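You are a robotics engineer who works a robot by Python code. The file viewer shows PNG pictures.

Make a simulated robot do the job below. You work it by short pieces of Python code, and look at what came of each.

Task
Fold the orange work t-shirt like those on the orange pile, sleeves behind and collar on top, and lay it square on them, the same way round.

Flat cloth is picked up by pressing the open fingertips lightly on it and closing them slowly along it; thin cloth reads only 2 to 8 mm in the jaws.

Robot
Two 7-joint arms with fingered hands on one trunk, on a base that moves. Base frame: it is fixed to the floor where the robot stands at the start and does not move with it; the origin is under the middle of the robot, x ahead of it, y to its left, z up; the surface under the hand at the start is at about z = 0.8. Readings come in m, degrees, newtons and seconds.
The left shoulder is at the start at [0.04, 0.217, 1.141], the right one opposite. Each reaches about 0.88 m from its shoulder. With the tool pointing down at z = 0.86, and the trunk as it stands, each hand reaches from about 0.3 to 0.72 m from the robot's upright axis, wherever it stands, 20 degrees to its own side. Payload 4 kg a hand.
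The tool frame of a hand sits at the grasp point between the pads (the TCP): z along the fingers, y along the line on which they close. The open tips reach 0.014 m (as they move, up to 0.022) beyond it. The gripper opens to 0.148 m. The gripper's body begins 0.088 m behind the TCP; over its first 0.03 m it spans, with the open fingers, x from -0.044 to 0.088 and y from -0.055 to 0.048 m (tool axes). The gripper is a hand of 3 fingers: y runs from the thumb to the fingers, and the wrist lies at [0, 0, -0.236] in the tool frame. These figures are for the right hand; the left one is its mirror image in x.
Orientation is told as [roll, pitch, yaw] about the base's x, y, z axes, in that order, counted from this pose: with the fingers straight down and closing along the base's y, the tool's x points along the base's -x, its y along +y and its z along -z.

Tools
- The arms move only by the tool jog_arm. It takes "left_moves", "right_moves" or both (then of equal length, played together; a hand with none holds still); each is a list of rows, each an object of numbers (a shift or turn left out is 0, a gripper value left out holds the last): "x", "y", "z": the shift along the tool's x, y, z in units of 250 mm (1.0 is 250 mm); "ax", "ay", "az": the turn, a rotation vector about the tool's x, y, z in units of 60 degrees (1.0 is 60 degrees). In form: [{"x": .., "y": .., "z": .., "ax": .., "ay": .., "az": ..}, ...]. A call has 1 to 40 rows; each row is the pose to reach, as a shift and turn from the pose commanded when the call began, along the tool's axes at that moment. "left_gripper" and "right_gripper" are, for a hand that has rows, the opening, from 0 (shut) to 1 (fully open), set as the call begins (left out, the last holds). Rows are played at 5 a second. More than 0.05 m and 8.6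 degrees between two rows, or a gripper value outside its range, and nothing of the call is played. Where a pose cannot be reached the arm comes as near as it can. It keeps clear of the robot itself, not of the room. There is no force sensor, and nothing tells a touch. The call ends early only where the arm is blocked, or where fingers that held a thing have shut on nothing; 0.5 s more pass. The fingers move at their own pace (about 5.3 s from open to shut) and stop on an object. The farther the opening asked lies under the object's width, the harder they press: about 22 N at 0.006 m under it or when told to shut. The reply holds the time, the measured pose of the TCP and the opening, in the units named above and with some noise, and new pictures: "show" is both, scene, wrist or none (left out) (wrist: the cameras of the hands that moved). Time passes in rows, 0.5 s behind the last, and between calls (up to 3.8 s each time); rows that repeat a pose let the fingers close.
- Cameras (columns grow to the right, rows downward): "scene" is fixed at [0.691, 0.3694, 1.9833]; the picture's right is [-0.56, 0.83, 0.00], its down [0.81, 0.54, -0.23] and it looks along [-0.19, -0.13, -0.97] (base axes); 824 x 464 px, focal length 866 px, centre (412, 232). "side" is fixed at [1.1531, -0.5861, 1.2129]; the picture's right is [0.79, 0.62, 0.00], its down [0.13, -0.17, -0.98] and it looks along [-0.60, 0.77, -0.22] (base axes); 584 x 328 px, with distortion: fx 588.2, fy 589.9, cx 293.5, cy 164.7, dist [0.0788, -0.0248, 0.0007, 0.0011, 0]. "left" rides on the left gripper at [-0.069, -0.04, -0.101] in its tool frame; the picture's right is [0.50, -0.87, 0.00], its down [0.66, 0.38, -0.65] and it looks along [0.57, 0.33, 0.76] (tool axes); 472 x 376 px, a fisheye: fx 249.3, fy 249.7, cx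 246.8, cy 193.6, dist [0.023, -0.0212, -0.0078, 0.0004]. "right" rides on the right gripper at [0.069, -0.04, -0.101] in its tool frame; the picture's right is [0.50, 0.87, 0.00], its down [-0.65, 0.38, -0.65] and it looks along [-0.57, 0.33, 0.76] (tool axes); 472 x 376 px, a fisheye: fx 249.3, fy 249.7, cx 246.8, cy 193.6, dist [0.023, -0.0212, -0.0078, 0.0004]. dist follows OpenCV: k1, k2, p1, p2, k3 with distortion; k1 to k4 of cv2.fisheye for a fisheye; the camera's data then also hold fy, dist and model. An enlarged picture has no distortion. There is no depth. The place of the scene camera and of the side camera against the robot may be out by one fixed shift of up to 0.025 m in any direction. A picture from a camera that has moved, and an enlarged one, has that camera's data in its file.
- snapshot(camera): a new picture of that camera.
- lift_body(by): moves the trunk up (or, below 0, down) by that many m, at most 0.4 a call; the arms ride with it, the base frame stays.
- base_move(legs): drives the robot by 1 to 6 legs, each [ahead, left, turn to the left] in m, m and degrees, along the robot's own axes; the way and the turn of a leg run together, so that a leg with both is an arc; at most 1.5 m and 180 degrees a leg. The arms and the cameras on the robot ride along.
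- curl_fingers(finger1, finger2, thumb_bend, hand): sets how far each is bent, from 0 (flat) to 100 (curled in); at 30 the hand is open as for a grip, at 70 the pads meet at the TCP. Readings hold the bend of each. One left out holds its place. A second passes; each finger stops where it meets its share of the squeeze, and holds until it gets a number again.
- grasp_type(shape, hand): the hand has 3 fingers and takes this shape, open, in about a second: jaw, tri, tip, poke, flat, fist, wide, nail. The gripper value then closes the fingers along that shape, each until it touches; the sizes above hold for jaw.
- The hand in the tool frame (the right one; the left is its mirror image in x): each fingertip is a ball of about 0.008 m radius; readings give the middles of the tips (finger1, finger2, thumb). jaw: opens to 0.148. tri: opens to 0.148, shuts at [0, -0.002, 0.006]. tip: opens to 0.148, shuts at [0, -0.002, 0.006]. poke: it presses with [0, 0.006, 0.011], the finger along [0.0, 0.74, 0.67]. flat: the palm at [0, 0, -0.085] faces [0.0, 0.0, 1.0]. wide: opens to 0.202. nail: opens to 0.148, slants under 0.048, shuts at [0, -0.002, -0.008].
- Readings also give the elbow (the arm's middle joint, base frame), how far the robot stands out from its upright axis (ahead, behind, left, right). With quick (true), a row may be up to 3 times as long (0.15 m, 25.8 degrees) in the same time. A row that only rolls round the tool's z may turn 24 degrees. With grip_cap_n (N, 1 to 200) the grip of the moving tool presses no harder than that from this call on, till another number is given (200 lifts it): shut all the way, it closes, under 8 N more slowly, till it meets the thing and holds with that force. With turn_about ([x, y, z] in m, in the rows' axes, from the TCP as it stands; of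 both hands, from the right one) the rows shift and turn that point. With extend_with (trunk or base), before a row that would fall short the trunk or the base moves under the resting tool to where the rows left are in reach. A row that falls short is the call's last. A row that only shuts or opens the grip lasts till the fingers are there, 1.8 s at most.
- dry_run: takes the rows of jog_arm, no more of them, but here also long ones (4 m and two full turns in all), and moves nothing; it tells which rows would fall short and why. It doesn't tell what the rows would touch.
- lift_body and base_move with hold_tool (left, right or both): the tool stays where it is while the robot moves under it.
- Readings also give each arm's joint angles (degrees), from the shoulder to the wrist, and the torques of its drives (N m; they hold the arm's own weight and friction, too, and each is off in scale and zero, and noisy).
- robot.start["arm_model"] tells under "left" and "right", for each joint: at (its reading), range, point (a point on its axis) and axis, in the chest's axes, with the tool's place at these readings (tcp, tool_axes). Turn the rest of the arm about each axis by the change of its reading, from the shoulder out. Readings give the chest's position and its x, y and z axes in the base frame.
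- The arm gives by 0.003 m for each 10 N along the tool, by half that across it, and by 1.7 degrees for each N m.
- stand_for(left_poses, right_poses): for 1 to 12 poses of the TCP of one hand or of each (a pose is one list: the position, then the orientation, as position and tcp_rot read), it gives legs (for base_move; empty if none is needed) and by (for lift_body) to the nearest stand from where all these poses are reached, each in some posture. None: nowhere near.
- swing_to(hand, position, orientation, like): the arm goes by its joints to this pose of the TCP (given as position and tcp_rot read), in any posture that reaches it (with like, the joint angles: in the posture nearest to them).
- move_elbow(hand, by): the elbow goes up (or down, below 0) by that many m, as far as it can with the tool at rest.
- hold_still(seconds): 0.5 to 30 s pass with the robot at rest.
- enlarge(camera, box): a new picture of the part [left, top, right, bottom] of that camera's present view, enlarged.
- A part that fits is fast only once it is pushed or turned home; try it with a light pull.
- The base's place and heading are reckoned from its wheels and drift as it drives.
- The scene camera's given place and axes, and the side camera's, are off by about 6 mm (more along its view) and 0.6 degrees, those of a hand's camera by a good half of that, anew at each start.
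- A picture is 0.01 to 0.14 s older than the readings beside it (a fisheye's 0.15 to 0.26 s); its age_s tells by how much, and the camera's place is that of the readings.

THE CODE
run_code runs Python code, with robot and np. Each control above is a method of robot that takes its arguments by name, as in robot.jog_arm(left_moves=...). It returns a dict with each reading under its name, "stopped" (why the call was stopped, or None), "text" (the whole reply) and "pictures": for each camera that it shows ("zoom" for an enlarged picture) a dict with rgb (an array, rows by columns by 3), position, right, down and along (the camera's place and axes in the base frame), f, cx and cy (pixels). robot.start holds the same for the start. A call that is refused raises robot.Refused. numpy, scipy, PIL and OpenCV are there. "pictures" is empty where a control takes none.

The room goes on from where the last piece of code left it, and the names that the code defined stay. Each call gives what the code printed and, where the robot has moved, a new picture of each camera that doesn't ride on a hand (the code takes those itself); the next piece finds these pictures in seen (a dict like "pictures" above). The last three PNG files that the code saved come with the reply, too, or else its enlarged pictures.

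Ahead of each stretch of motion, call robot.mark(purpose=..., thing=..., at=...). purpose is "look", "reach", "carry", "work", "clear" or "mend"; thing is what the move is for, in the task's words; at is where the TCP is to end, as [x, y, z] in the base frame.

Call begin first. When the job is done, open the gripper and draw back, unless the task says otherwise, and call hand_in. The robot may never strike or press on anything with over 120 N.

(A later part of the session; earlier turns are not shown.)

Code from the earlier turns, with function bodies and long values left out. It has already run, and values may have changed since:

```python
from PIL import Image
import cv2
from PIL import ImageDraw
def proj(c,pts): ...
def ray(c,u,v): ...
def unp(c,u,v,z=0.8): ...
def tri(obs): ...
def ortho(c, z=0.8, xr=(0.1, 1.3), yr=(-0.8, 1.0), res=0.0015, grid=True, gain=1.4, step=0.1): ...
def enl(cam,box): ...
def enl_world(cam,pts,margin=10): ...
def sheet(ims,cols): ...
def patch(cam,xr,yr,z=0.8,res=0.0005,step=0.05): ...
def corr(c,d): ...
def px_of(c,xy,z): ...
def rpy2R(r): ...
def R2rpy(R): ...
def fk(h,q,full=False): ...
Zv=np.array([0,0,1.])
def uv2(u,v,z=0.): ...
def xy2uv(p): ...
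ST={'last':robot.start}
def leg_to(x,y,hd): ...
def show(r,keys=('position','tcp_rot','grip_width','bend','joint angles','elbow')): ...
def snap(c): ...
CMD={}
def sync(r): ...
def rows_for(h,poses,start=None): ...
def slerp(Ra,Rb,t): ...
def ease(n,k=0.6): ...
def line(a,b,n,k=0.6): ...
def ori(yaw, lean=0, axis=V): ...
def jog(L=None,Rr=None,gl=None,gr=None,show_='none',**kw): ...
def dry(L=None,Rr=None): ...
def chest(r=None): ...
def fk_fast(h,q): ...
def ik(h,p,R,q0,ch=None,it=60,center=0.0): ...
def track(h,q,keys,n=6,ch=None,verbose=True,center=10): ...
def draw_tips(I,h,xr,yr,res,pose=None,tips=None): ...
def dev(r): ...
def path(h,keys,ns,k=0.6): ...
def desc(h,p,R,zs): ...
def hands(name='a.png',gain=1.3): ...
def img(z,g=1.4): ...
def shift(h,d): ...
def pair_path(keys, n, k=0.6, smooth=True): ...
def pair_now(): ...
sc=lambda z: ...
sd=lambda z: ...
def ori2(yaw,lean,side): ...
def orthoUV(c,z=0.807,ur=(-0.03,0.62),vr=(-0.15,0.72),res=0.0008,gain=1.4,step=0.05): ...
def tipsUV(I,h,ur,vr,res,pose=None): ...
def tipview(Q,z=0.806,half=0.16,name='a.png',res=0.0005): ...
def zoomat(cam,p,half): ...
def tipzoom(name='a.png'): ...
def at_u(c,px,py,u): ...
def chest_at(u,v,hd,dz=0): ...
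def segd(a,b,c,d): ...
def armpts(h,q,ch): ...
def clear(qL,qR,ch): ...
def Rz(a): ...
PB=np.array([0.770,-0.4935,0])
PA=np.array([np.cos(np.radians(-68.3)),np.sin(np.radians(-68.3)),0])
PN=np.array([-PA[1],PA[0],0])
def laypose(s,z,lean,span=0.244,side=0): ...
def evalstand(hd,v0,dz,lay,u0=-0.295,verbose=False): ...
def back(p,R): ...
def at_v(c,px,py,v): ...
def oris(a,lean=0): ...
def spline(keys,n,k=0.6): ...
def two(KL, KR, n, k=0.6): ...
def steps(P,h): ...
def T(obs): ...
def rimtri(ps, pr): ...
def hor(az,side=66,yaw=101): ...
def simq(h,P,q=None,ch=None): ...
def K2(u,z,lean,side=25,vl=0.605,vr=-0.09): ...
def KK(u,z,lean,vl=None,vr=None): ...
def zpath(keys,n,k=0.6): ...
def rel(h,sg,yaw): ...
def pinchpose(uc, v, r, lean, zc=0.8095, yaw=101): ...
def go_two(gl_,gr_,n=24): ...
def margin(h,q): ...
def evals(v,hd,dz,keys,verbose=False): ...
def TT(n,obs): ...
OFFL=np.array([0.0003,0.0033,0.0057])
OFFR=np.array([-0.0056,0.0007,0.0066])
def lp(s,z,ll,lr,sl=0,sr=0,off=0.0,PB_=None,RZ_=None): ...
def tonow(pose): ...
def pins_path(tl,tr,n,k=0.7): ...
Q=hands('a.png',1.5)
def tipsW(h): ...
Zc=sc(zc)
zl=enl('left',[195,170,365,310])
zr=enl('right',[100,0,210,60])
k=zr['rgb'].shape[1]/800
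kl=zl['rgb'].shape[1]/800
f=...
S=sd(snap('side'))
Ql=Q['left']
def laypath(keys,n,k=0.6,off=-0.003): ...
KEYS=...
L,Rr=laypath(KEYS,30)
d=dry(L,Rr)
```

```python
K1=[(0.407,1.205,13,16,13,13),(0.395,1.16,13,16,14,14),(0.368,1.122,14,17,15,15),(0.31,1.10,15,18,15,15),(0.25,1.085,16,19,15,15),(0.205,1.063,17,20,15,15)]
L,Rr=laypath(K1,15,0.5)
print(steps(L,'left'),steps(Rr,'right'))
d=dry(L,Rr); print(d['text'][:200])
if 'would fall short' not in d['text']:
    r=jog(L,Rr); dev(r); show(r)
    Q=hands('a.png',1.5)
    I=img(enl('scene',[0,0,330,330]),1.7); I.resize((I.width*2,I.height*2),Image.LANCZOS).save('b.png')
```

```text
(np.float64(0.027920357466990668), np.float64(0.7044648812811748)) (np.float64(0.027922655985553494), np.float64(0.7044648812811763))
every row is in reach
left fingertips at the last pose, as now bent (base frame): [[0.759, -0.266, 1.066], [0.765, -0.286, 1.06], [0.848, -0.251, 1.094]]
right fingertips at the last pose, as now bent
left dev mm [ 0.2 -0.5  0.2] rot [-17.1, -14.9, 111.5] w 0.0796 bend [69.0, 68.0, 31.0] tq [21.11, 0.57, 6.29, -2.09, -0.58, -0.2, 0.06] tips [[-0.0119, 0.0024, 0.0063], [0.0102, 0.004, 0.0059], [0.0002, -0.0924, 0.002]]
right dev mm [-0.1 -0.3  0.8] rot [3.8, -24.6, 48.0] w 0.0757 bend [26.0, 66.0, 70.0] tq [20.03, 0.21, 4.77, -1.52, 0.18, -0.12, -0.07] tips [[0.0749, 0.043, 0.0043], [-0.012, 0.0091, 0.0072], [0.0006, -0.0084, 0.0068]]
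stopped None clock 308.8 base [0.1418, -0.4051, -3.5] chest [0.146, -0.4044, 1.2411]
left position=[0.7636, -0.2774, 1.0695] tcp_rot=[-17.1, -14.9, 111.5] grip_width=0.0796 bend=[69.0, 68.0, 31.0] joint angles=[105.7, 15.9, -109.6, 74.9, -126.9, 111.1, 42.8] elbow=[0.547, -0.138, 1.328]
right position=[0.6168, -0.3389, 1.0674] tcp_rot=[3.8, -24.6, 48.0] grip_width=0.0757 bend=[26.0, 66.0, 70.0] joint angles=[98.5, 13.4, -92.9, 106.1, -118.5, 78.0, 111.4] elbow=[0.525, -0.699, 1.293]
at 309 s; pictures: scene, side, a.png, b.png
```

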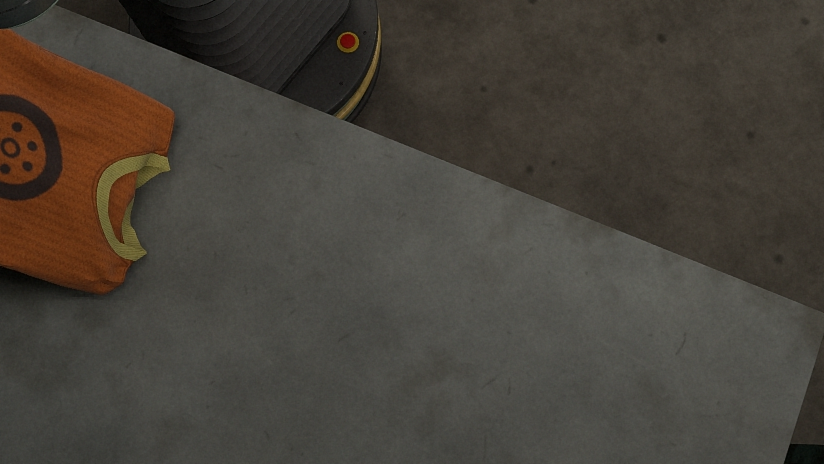

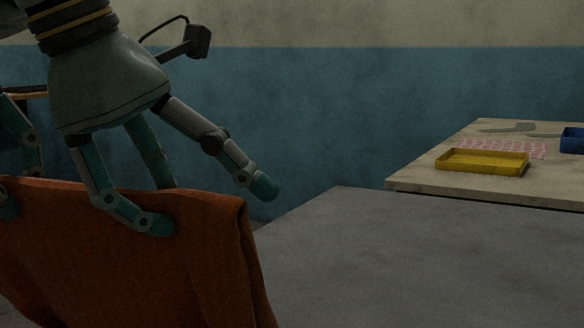

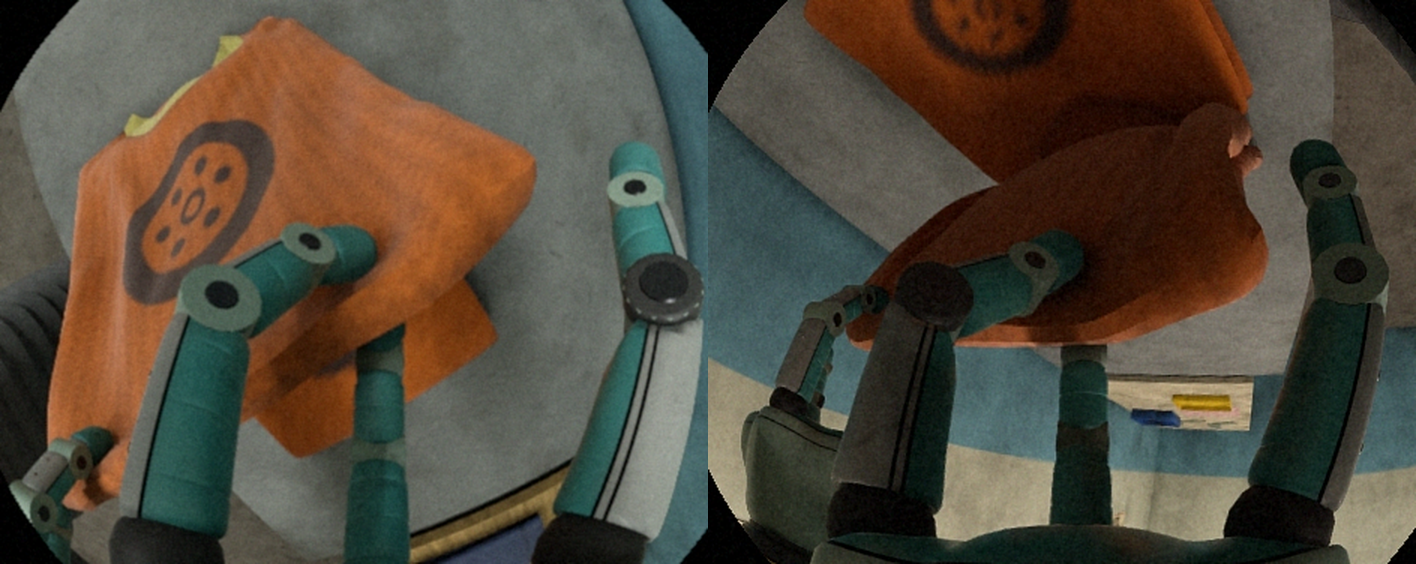

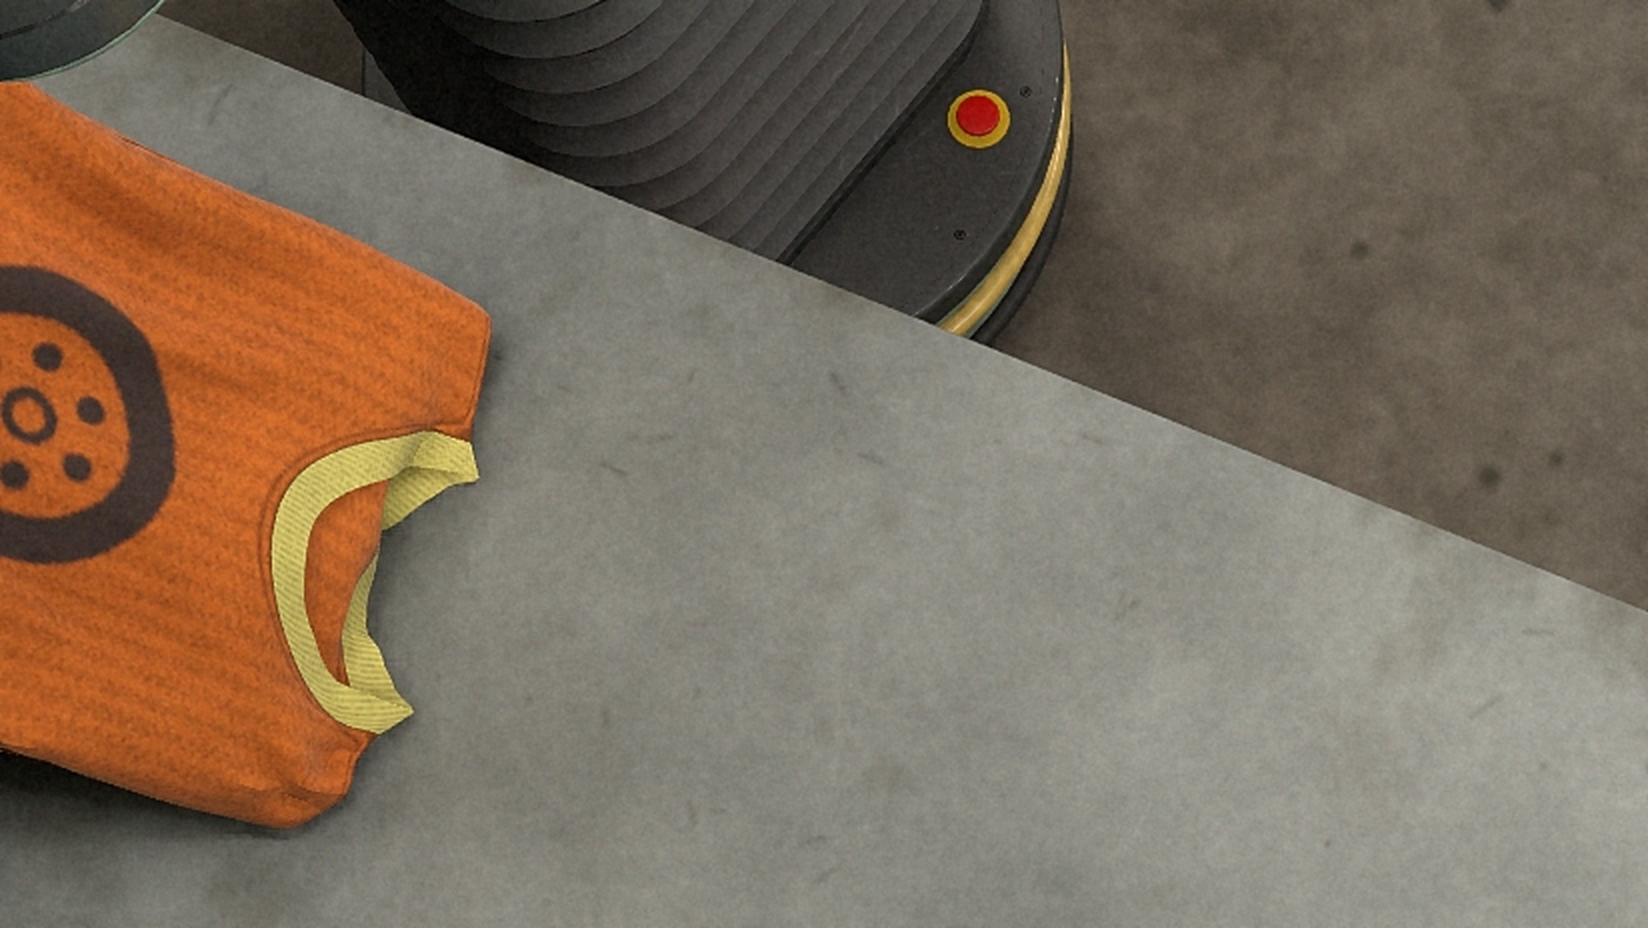

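```python
def orthoP(c,z=0.86,sr=(-0.12,0.52),nr=(-0.25,0.25),res=0.0008,gain=1.6,outline=True):
    ns=np.arange(nr[1],nr[0],-res); ss=np.arange(sr[1],sr[0],-res); Ss,Ns=np.meshgrid(ss,ns)
    W=PB-Ss[...,None]*PA+Ns[...,None]*PN+z*Zv
    uv=proj(c,W).astype(np.float32); im=cv2.remap(c['rgb'],uv[...,0],uv[...,1],cv2.INTER_CUBIC)
    I=Image.fromarray(np.clip(im.astype(float)*gain,0,255).astype(np.uint8)); D=ImageDraw.Draw(I,'RGBA')
    for x in np.arange(np.ceil(nr[0]/0.05)*0.05,nr[1],0.05):
        y=(nr[1]-x)/res; D.line([(0,y),(I.width,y)],fill=(0,255,255,50)); D.text((2,y+1),f'{x:.2f}',fill=(255,255,255,255))
    for x in np.arange(np.ceil(sr[0]/0.05)*0.05,sr[1],0.05):
        q=(sr[1]-x)/res; D.line([(q,0),(q,I.height)],fill=(0,255,255,50)); D.text((q+2,2),f'{x:.2f}',fill=(255,255,255,255))
    if outline:
        o=[(-0.012,0.137),(0.321,0.135),(0.355,0.066),(0.335,0),(0.355,-0.078),(0.321,-0.142),(-0.012,-0.138)]
        pp=[((sr[1]-s)/res,(nr[1]-n)/res) for s,n in o]; D.line(pp+pp[:1],fill=(0,255,0,160))
    return I
sheet([orthoP(Q['left'],0.855),orthoP(Q['right'],0.855,gain=2.2)],2).save('a.png')
NB2=uv2(-0.298,-0.52,0); l=leg_to(NB2[0],NB2[1],-9.0); print(l)
```

```text
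[0.03027535839990558, -0.09041151960069649, -5.5]
at 309 s; pictures: a.png
```

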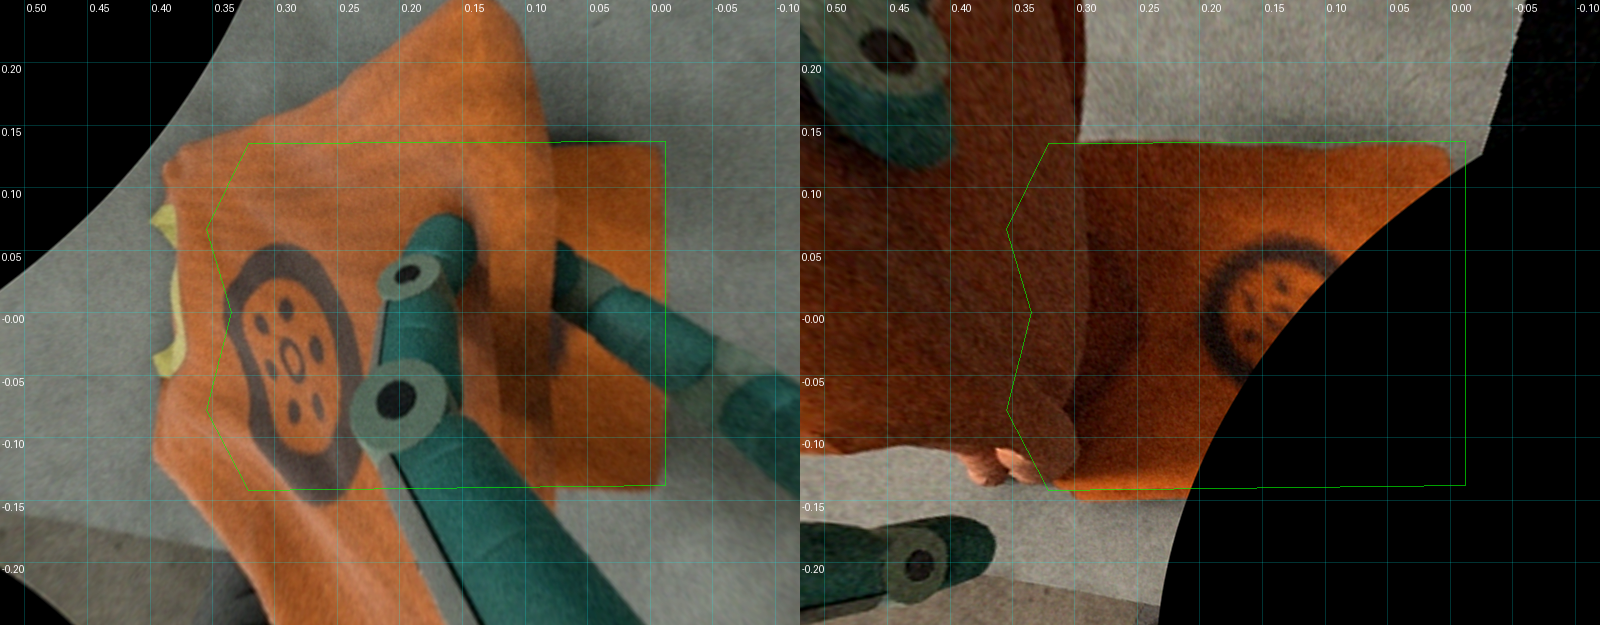

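```python
old={h:CMD[h] for h in CMD}
r=robot.base_move(legs=[l],hold_tool='both'); ST['last']=r; show(r); dev(r); sync(r)
print(xy2uv(np.r_[r['robot x, y, heading'][:2],0]))
Q=hands('b.png',1.5)
sheet([orthoP(Q['left'],0.855),orthoP(Q['right'],0.855,gain=2.2)],2).save('a.png')
```

```text
stopped None clock 311.6 base [0.1636, -0.4999, -8.5] chest [0.166, -0.4968, 1.2411]
left position=[0.7631, -0.2757, 1.0696] tcp_rot=[-17.2, -14.9, 111.7] grip_width=0.0796 bend=[69.0, 68.0, 31.0] joint angles=[110.3, 37.9, -113.5, 93.7, -129.7, 110.5, 45.2] elbow=[0.554, -0.134, 1.335]
right position=[0.6171, -0.3379, 1.0672] tcp_rot=[3.8, -24.3, 48.1] grip_width=0.0757 bend=[26.0, 66.0, 70.0] joint angles=[98.2, -6.9, -91.4, 92.2, -118.7, 79.0, 112.0] elbow=[0.532, -0.699, 1.291]
left dev mm [-0.3  1.2  0.3] rot [-17.2, -14.9, 111.7] w 0.0796 bend [69.0, 68.0, 31.0] tq [18.74, -1.8, 7.16, -2.02, -0.5, -0.12, 0.09] tips [[-0.0119, 0.0024, 0.0063], [0.0102, 0.004, 0.0059], [0.0002, -0.0924, 0.002]]
right dev mm [0.2 0.7 0.6] rot [3.8, -24.3, 48.1] w 0.0757 bend [26.0, 66.0, 70.0] tq [18.82, 1.77, 4.93, -0.94, 0.1, -0.19, -0.01] tips [[0.0749, 0.043, 0.0043], [-0.012, 0.0091, 0.0072], [-0.0001, -0.007, 0.0063]]
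[-0.29679121 -0.52193178]
at 312 s; pictures: scene, side, b.png, a.png
```

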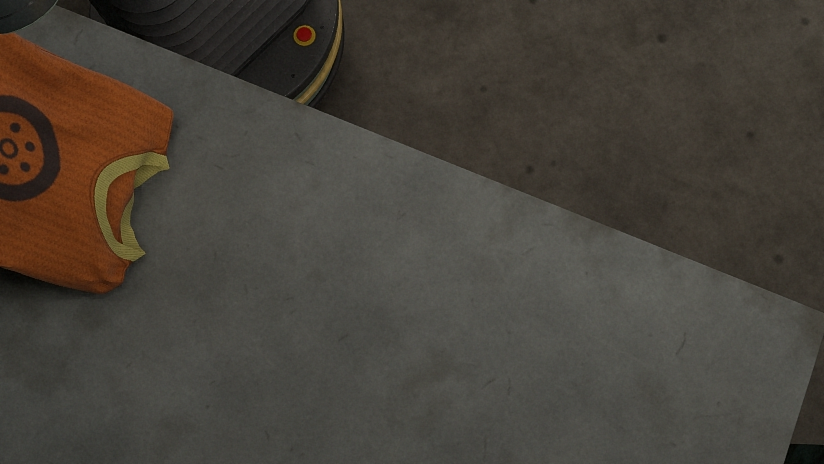

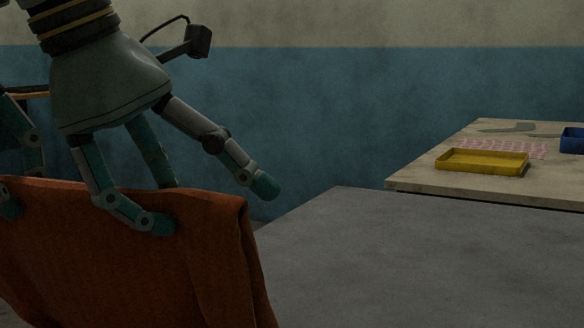

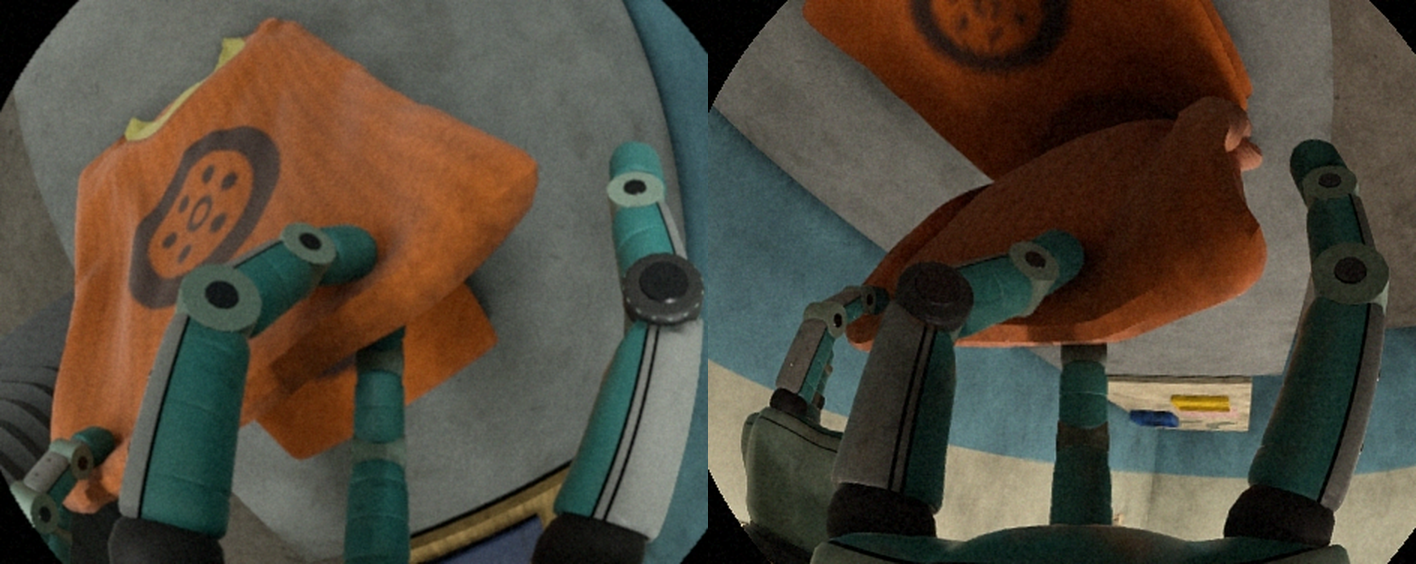

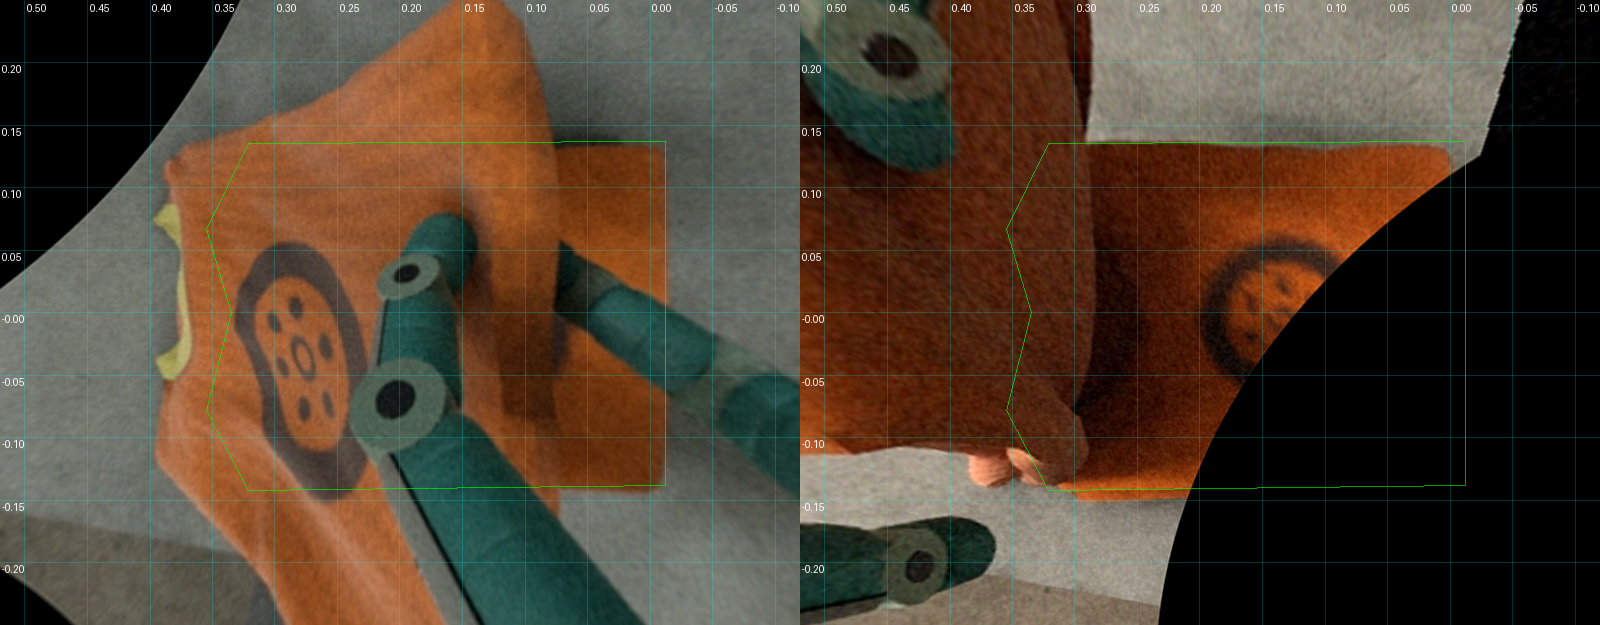

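```python
for ll,lr,sd_ in [(17,17,15),(17,17,20),(20,18,20),(20,18,25),(22,20,20)]:
    K2_=[(0.205,1.063,17,20,15,15),(0.15,1.03,17,20,15,15),(0.072,0.965,ll,lr+1,sd_,sd_),(0.033,0.915,ll,lr,sd_,sd_),(0.02,0.888,ll,lr,sd_,sd_)]
    L,Rr=laypath(K2_,15,0.6)
    a,b=lp(-0.02,0.93,ll,lr,sd_,sd_,-0.003)
    d=dry(L+[a],Rr+[b]); t=d['text']; print(ll,lr,sd_,t[:t.find('left fingertips')][:300].replace('\n',' | '))
    p,R=Rr[-1]; t3=p+R@np.array([0.0749,0.043,0.0043]); print('   right outer tip',f(t3),round(t3[2],3))
```

```text
17 17 15 every row is in reach | 
   right outer tip (0.023, -0.166) 0.864
17 17 20 left hand would fall short: row 16 (row 16: the arm is stretched; short by 0.014 m and 0.0 degrees; no clear posture reaches the last pose from here; it does with the base 0.071 m ahead and -0.071 to the left; it does with the tool turned by [-6.0, -12.0, -7.0] degrees about the base axes; with exte
   right outer tip (0.025, -0.166) 0.864
20 18 20 every row is in reach | 
   right outer tip (0.025, -0.166) 0.862
20 18 25 left hand would fall short: row 16 (row 16: the arm is stretched; short by 0.03 m and 0.0 degrees; no clear posture reaches the last pose from here; it does with the base 0.071 m ahead and -0.071 to the left; it does with the tool turned by [-6.0, -11.0, -8.0] degrees about the base axes; with exten
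   right outer tip (0.028, -0.166) 0.863
22 20 20 every row is in reach | 
   right outer tip (0.026, -0.165) 0.86
at 312 s; pictures: scene, side
```

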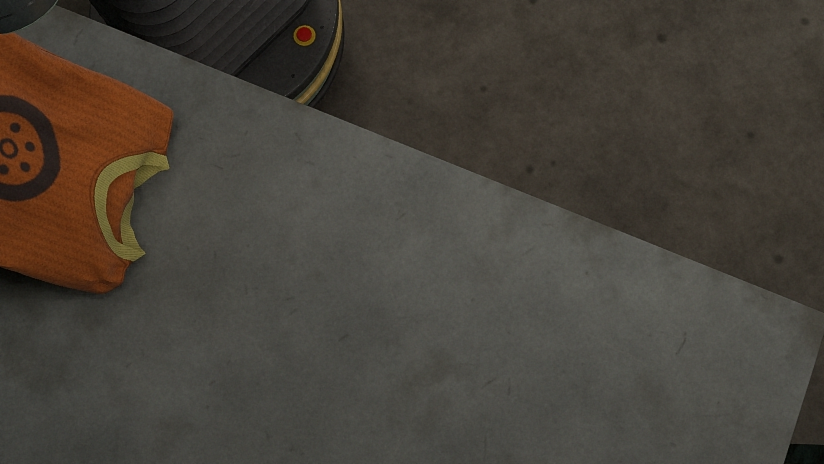

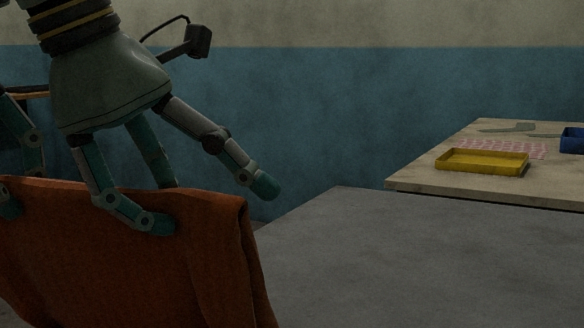

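```python
K2_=[(0.205,1.063,17,20,15,15),(0.15,1.03,18,20,16,16),(0.072,0.965,21,20,19,19),(0.036,0.917,21,20,20,20),(0.027,0.895,21,20,20,20)]
L,Rr=laypath(K2_,16,0.6)
print(steps(L,'left'),steps(Rr,'right'))
d=dry(L,Rr); print(d['text'][:60])
if 'would fall short' not in d['text']:
    r=jog(L,Rr); dev(r)
    Q=hands('a.png',1.5)
    sheet([orthoP(Q['left'],0.875),orthoP(sc(snap('scene')),0.875)],2).save('b.png')
    I=img(enl('scene',[0,20,260,320]),1.7); I.resize((I.width*2,I.height*2),Image.LANCZOS).save('c.png')
```

```text
(np.float64(0.025031497304929415), np.float64(1.2784170260867214)) (np.float64(0.025033898713523857), np.float64(0.8351183768299908))
every row is in reach
left fingertips at the last pose, as n
left dev mm [-0.2 -1.4  0.3] rot [-20.9, -19.8, 111.7] w 0.0796 bend [69.0, 68.0, 31.0] tq [22.62, 0.69, 5.09, -1.53, -0.7, -0.21, 0.13] tips [[-0.0119, 0.0024, 0.0063], [0.0102, 0.004, 0.0059], [0.0002, -0.0924, 0.002]]
right dev mm [ 0.1 -0.6  0.2] rot [8.8, -26.7, 46.2] w 0.0757 bend [26.0, 66.0, 70.0] tq [19.66, -0.6, 3.94, 0.66, 0.08, -0.15, 0.02] tips [[0.0749, 0.043, 0.0043], [-0.0116, 0.0088, 0.0073], [-0.0003, -0.0077, 0.0062]]
at 317 s; pictures: scene, side, a.png, b.png, c.png
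```

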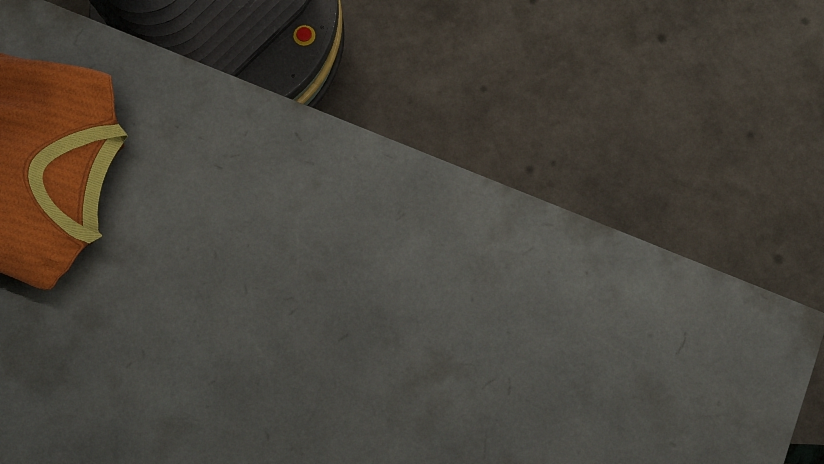

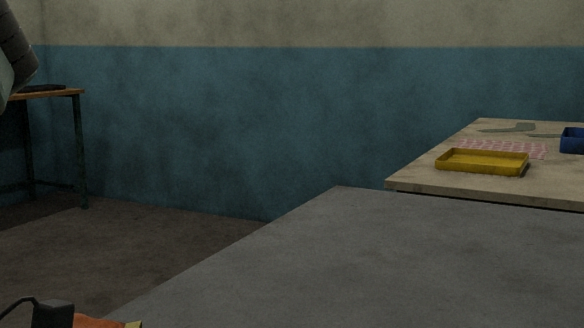

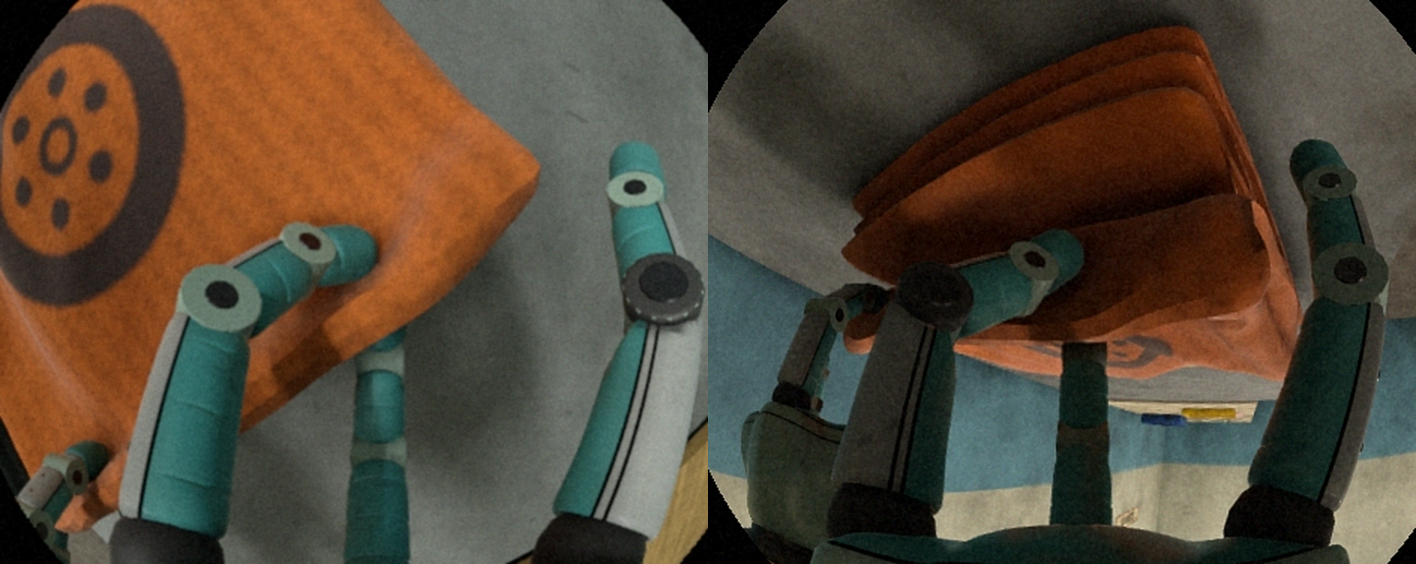

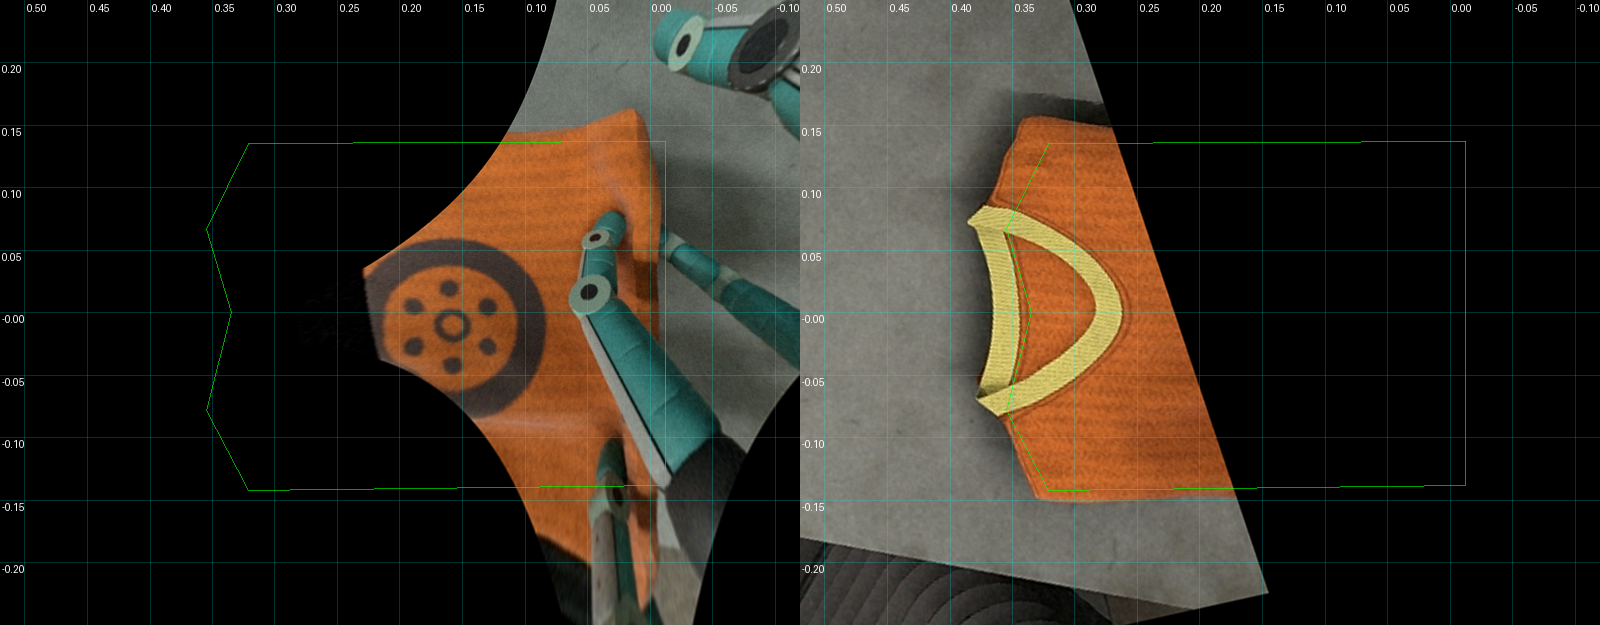

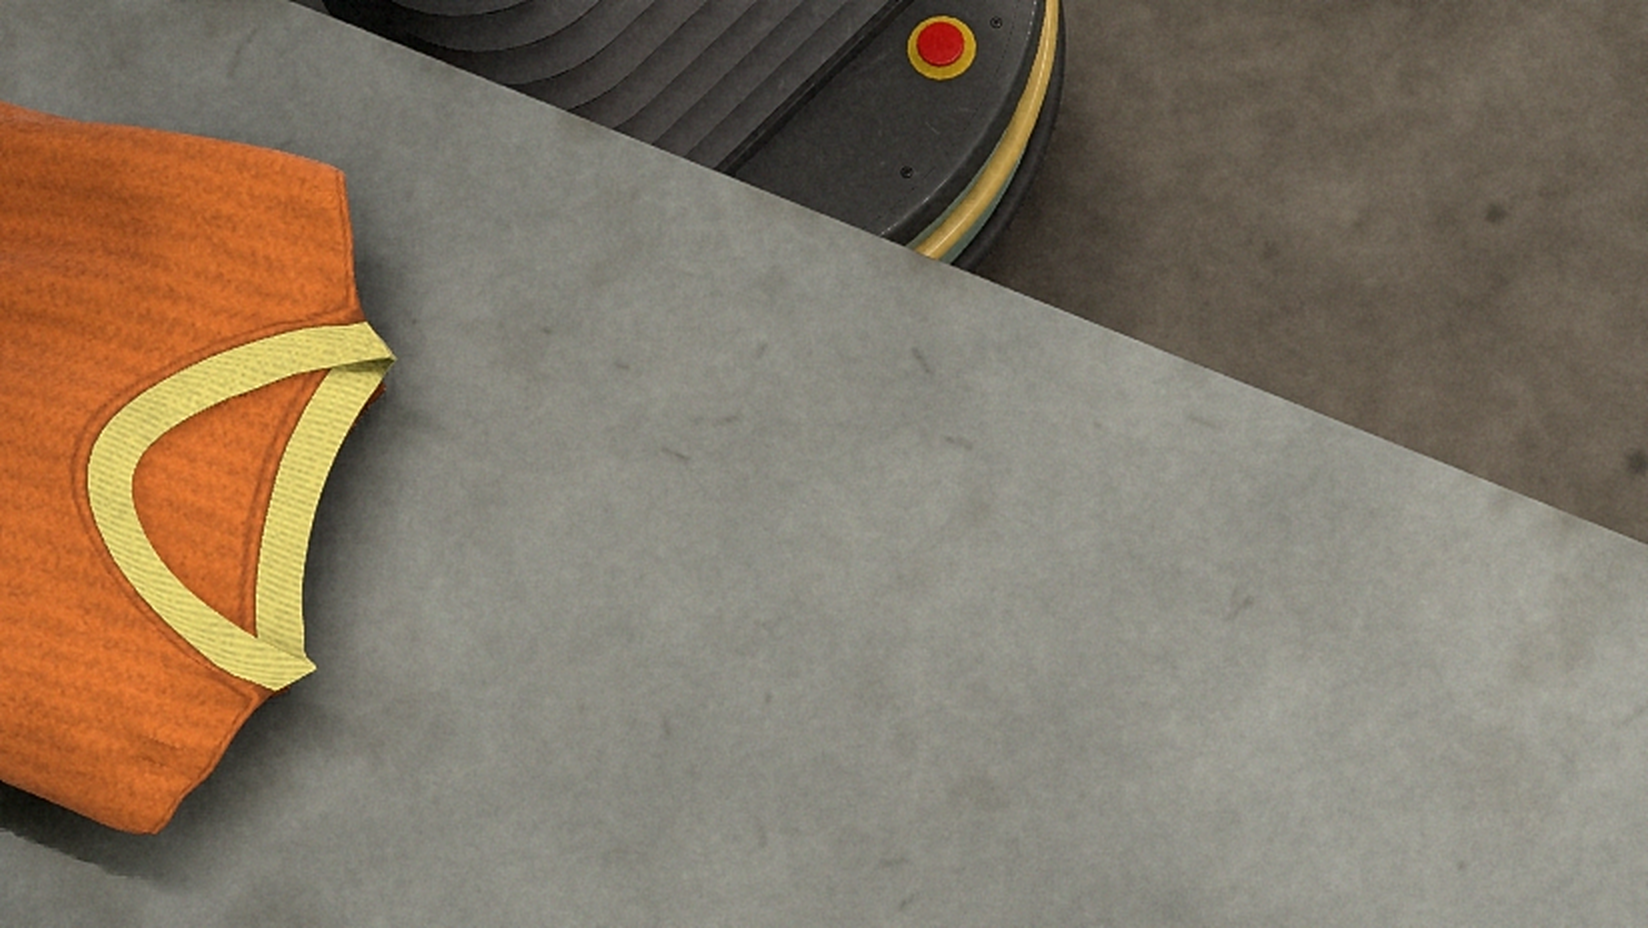

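```python
L,Rr=laypath([(0.027,0.895,21,20,20,20),(0.018,0.889,21,20,20,20),(0.011,0.884,21,20,20,20)],4,0.4)
d=dry(L,Rr); print(d['text'][:60])
if 'would fall short' not in d['text']:
    r=jog(L,Rr); dev(r)
    Q=hands('a.png',1.7)
    sheet([orthoP(Q['left'],0.88),orthoP(sc(snap('scene')),0.88)],2).save('b.png')
    img(enl('right',[60,0,400,280]),2.6).resize((944,944),Image.LANCZOS).save('c.png')
```

```text
every row is in reach
left fingertips at the last pose, as n
left dev mm [-0.3 -1.9  0.2] rot [-20.9, -19.8, 111.7] w 0.0796 bend [69.0, 68.0, 31.0] tq [22.33, 0.37, 4.01, -1.51, -0.66, -0.24, 0.1] tips [[-0.0119, 0.0024, 0.0063], [0.0102, 0.004, 0.0059], [0.0002, -0.0924, 0.002]]
right dev mm [-0.1 -1.1 -0. ] rot [8.8, -26.7, 46.2] w 0.076 bend [26.0, 66.0, 70.0] tq [20.05, 0.75, 4.24, 0.86, 0.09, -0.12, 0.01] tips [[0.0749, 0.043, 0.0043], [-0.0116, 0.0088, 0.0073], [-0.0003, -0.0077, 0.0062]]
at 322 s; pictures: scene, side, a.png, b.png, c.png
```

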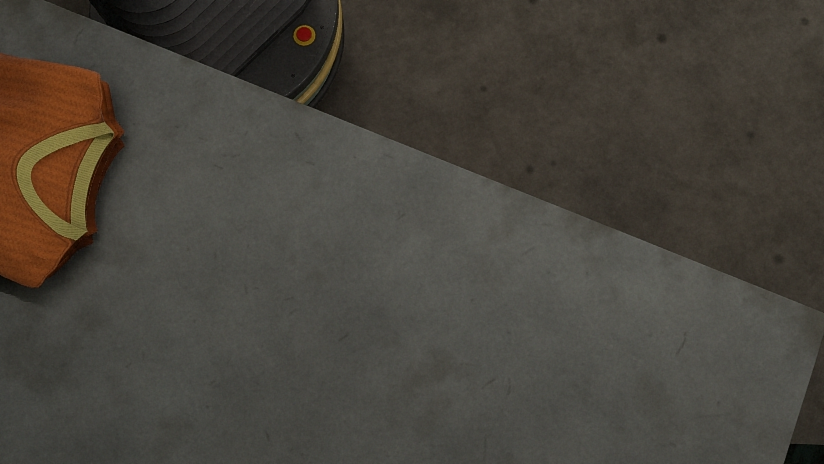

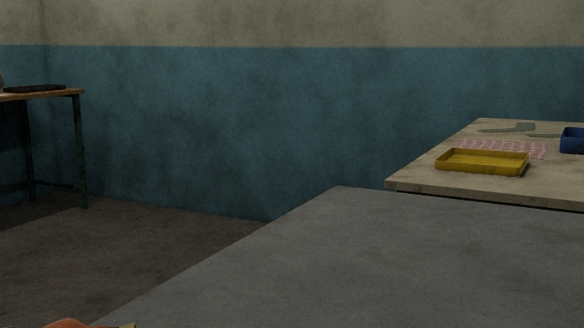

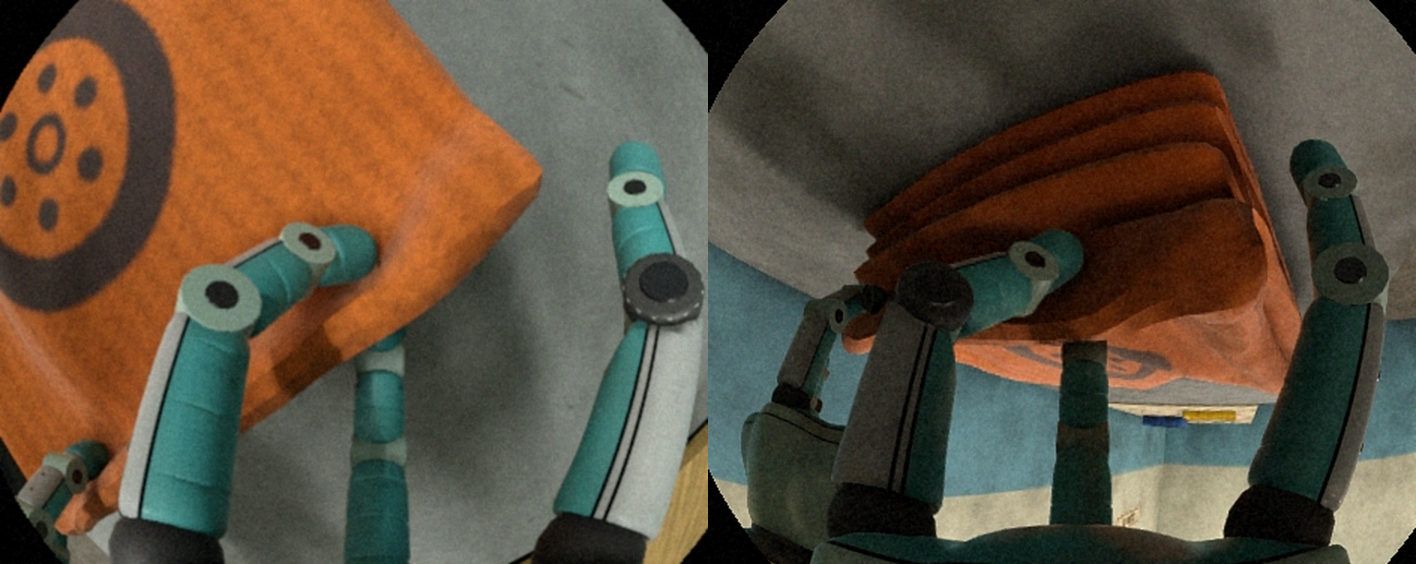

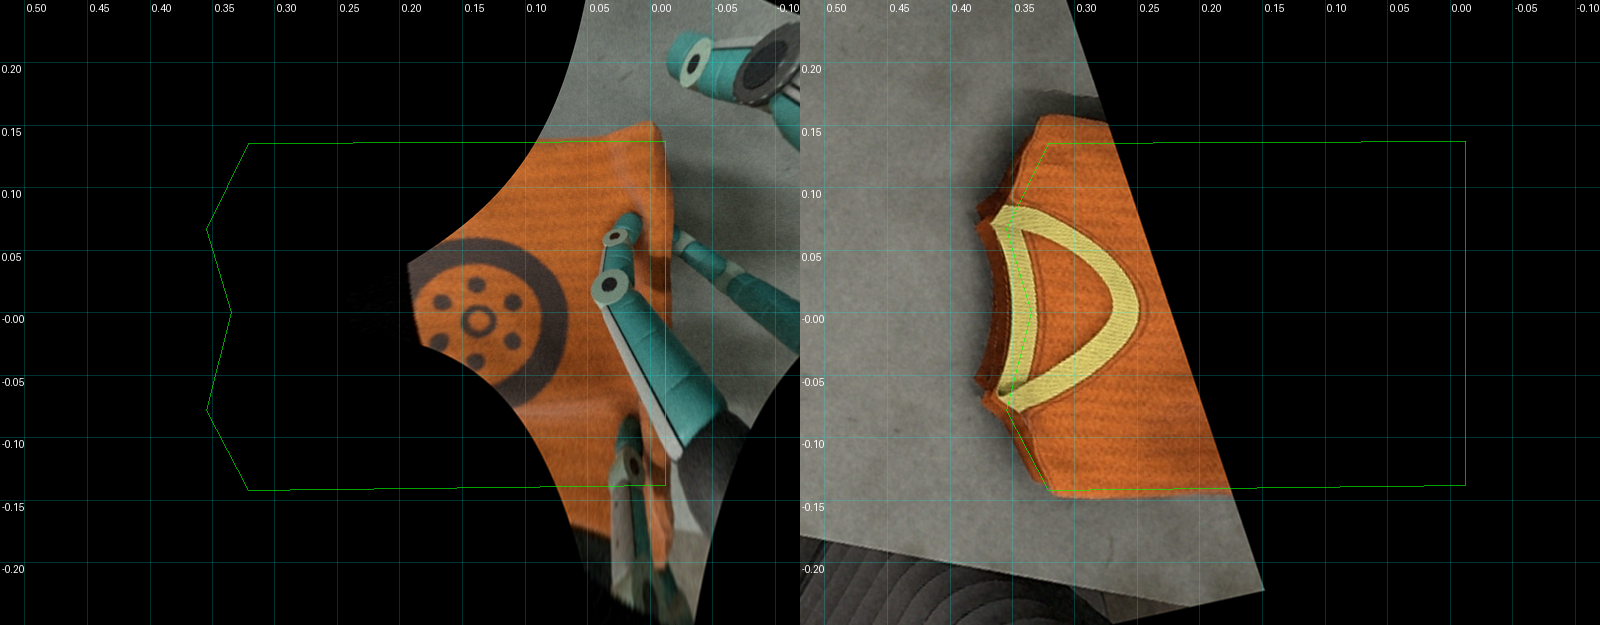

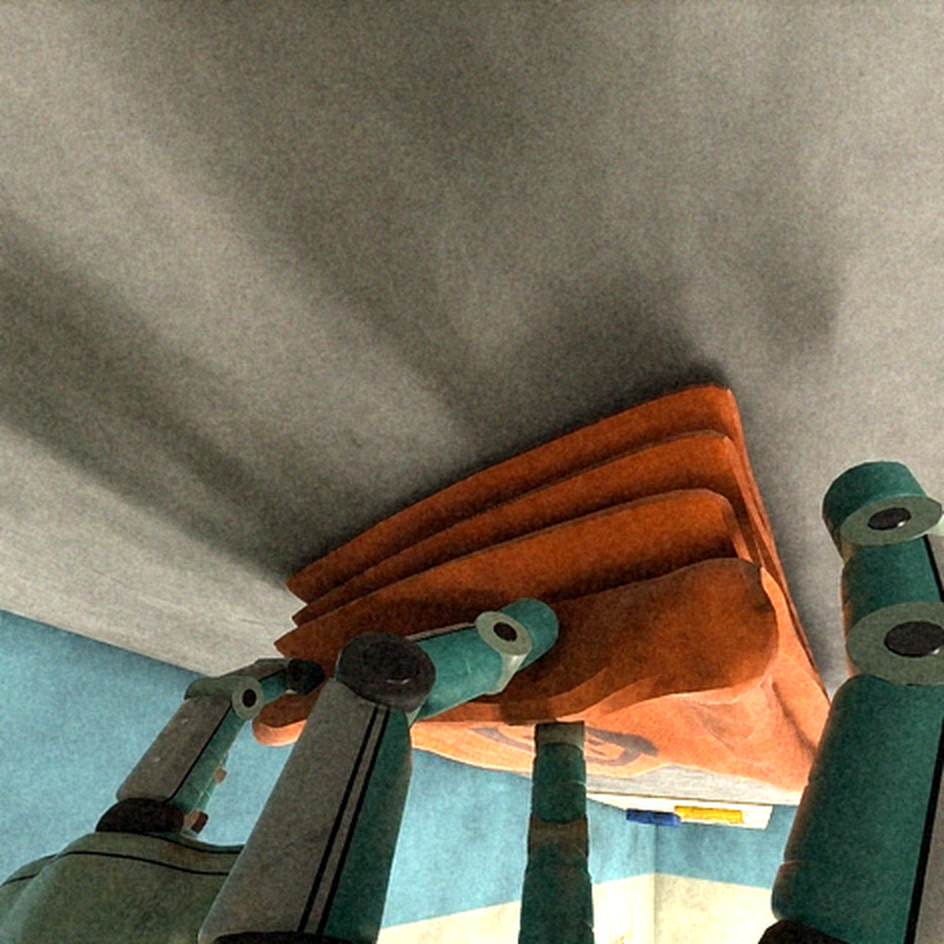

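```python
robot.mark(purpose='clear',thing='folded t-shirt on the pile',at=list(lp(0.0,0.99,21,20,12,12)[0][0]))
ks_=[(0.011,0.884),(0.010,0.8845),(0.009,0.885),(0.007,0.886),(0.005,0.887),(0.003,0.888),(0.002,0.889),(0.001,0.890),(0.0,0.892),(-0.001,0.896),(-0.002,0.904),(-0.003,0.918),(-0.003,0.937),(-0.002,0.958),(0.0,0.975),(0.0,0.985)]
L=[];Rr=[]
for s,z in ks_:
    sd_=20-8*max(0,(z-0.89)/0.095); a,b=lp(s,z,21,20,sd_,sd_,-0.003); L.append(a); Rr.append(b)
d=dry(L,Rr); print(d['text'][:200])
if 'would fall short' not in d['text']:
    r=jog(L,Rr,gl=1.0,gr=1.0); dev(r)
    Q=hands('a.png',1.7)
    sheet([orthoP(Q['left'],0.878),orthoP(Q['right'],0.878,gain=1.9)],2).save('b.png')
    orthoP(sc(snap('scene')),0.88).save('c.png')
```

```text
every row is in reach
left fingertips at the last pose, as now bent (base frame): [[0.834, -0.457, 0.987], [0.84, -0.478, 0.982], [0.921, -0.443, 1.022]]
right fingertips at the last pose, as now bent
left dev mm [-0.6 -2.  -0. ] rot [-20.9, -12.2, 111.6] w 0.1462 bend [30.0, 30.0, 31.0] tq [22.71, 0.74, 5.77, -1.89, -0.32, 0.05, 0.0] tips [[-0.072, 0.0406, 0.0059], [0.071, 0.0406, 0.0066], [0.0001, -0.0811, 0.006]]
right dev mm [-0.3 -1.  -0.2] rot [1.0, -23.3, 49.4] w 0.1466 bend [30.0, 30.0, 31.0] tq [21.32, 1.21, 4.84, -0.93, 0.03, -0.26, -0.04] tips [[0.0717, 0.0414, 0.0051], [-0.0715, 0.0414, 0.0053], [-0.0007, -0.0819, 0.0055]]
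at 327 s; pictures: scene, side, a.png, b.png, c.png
```

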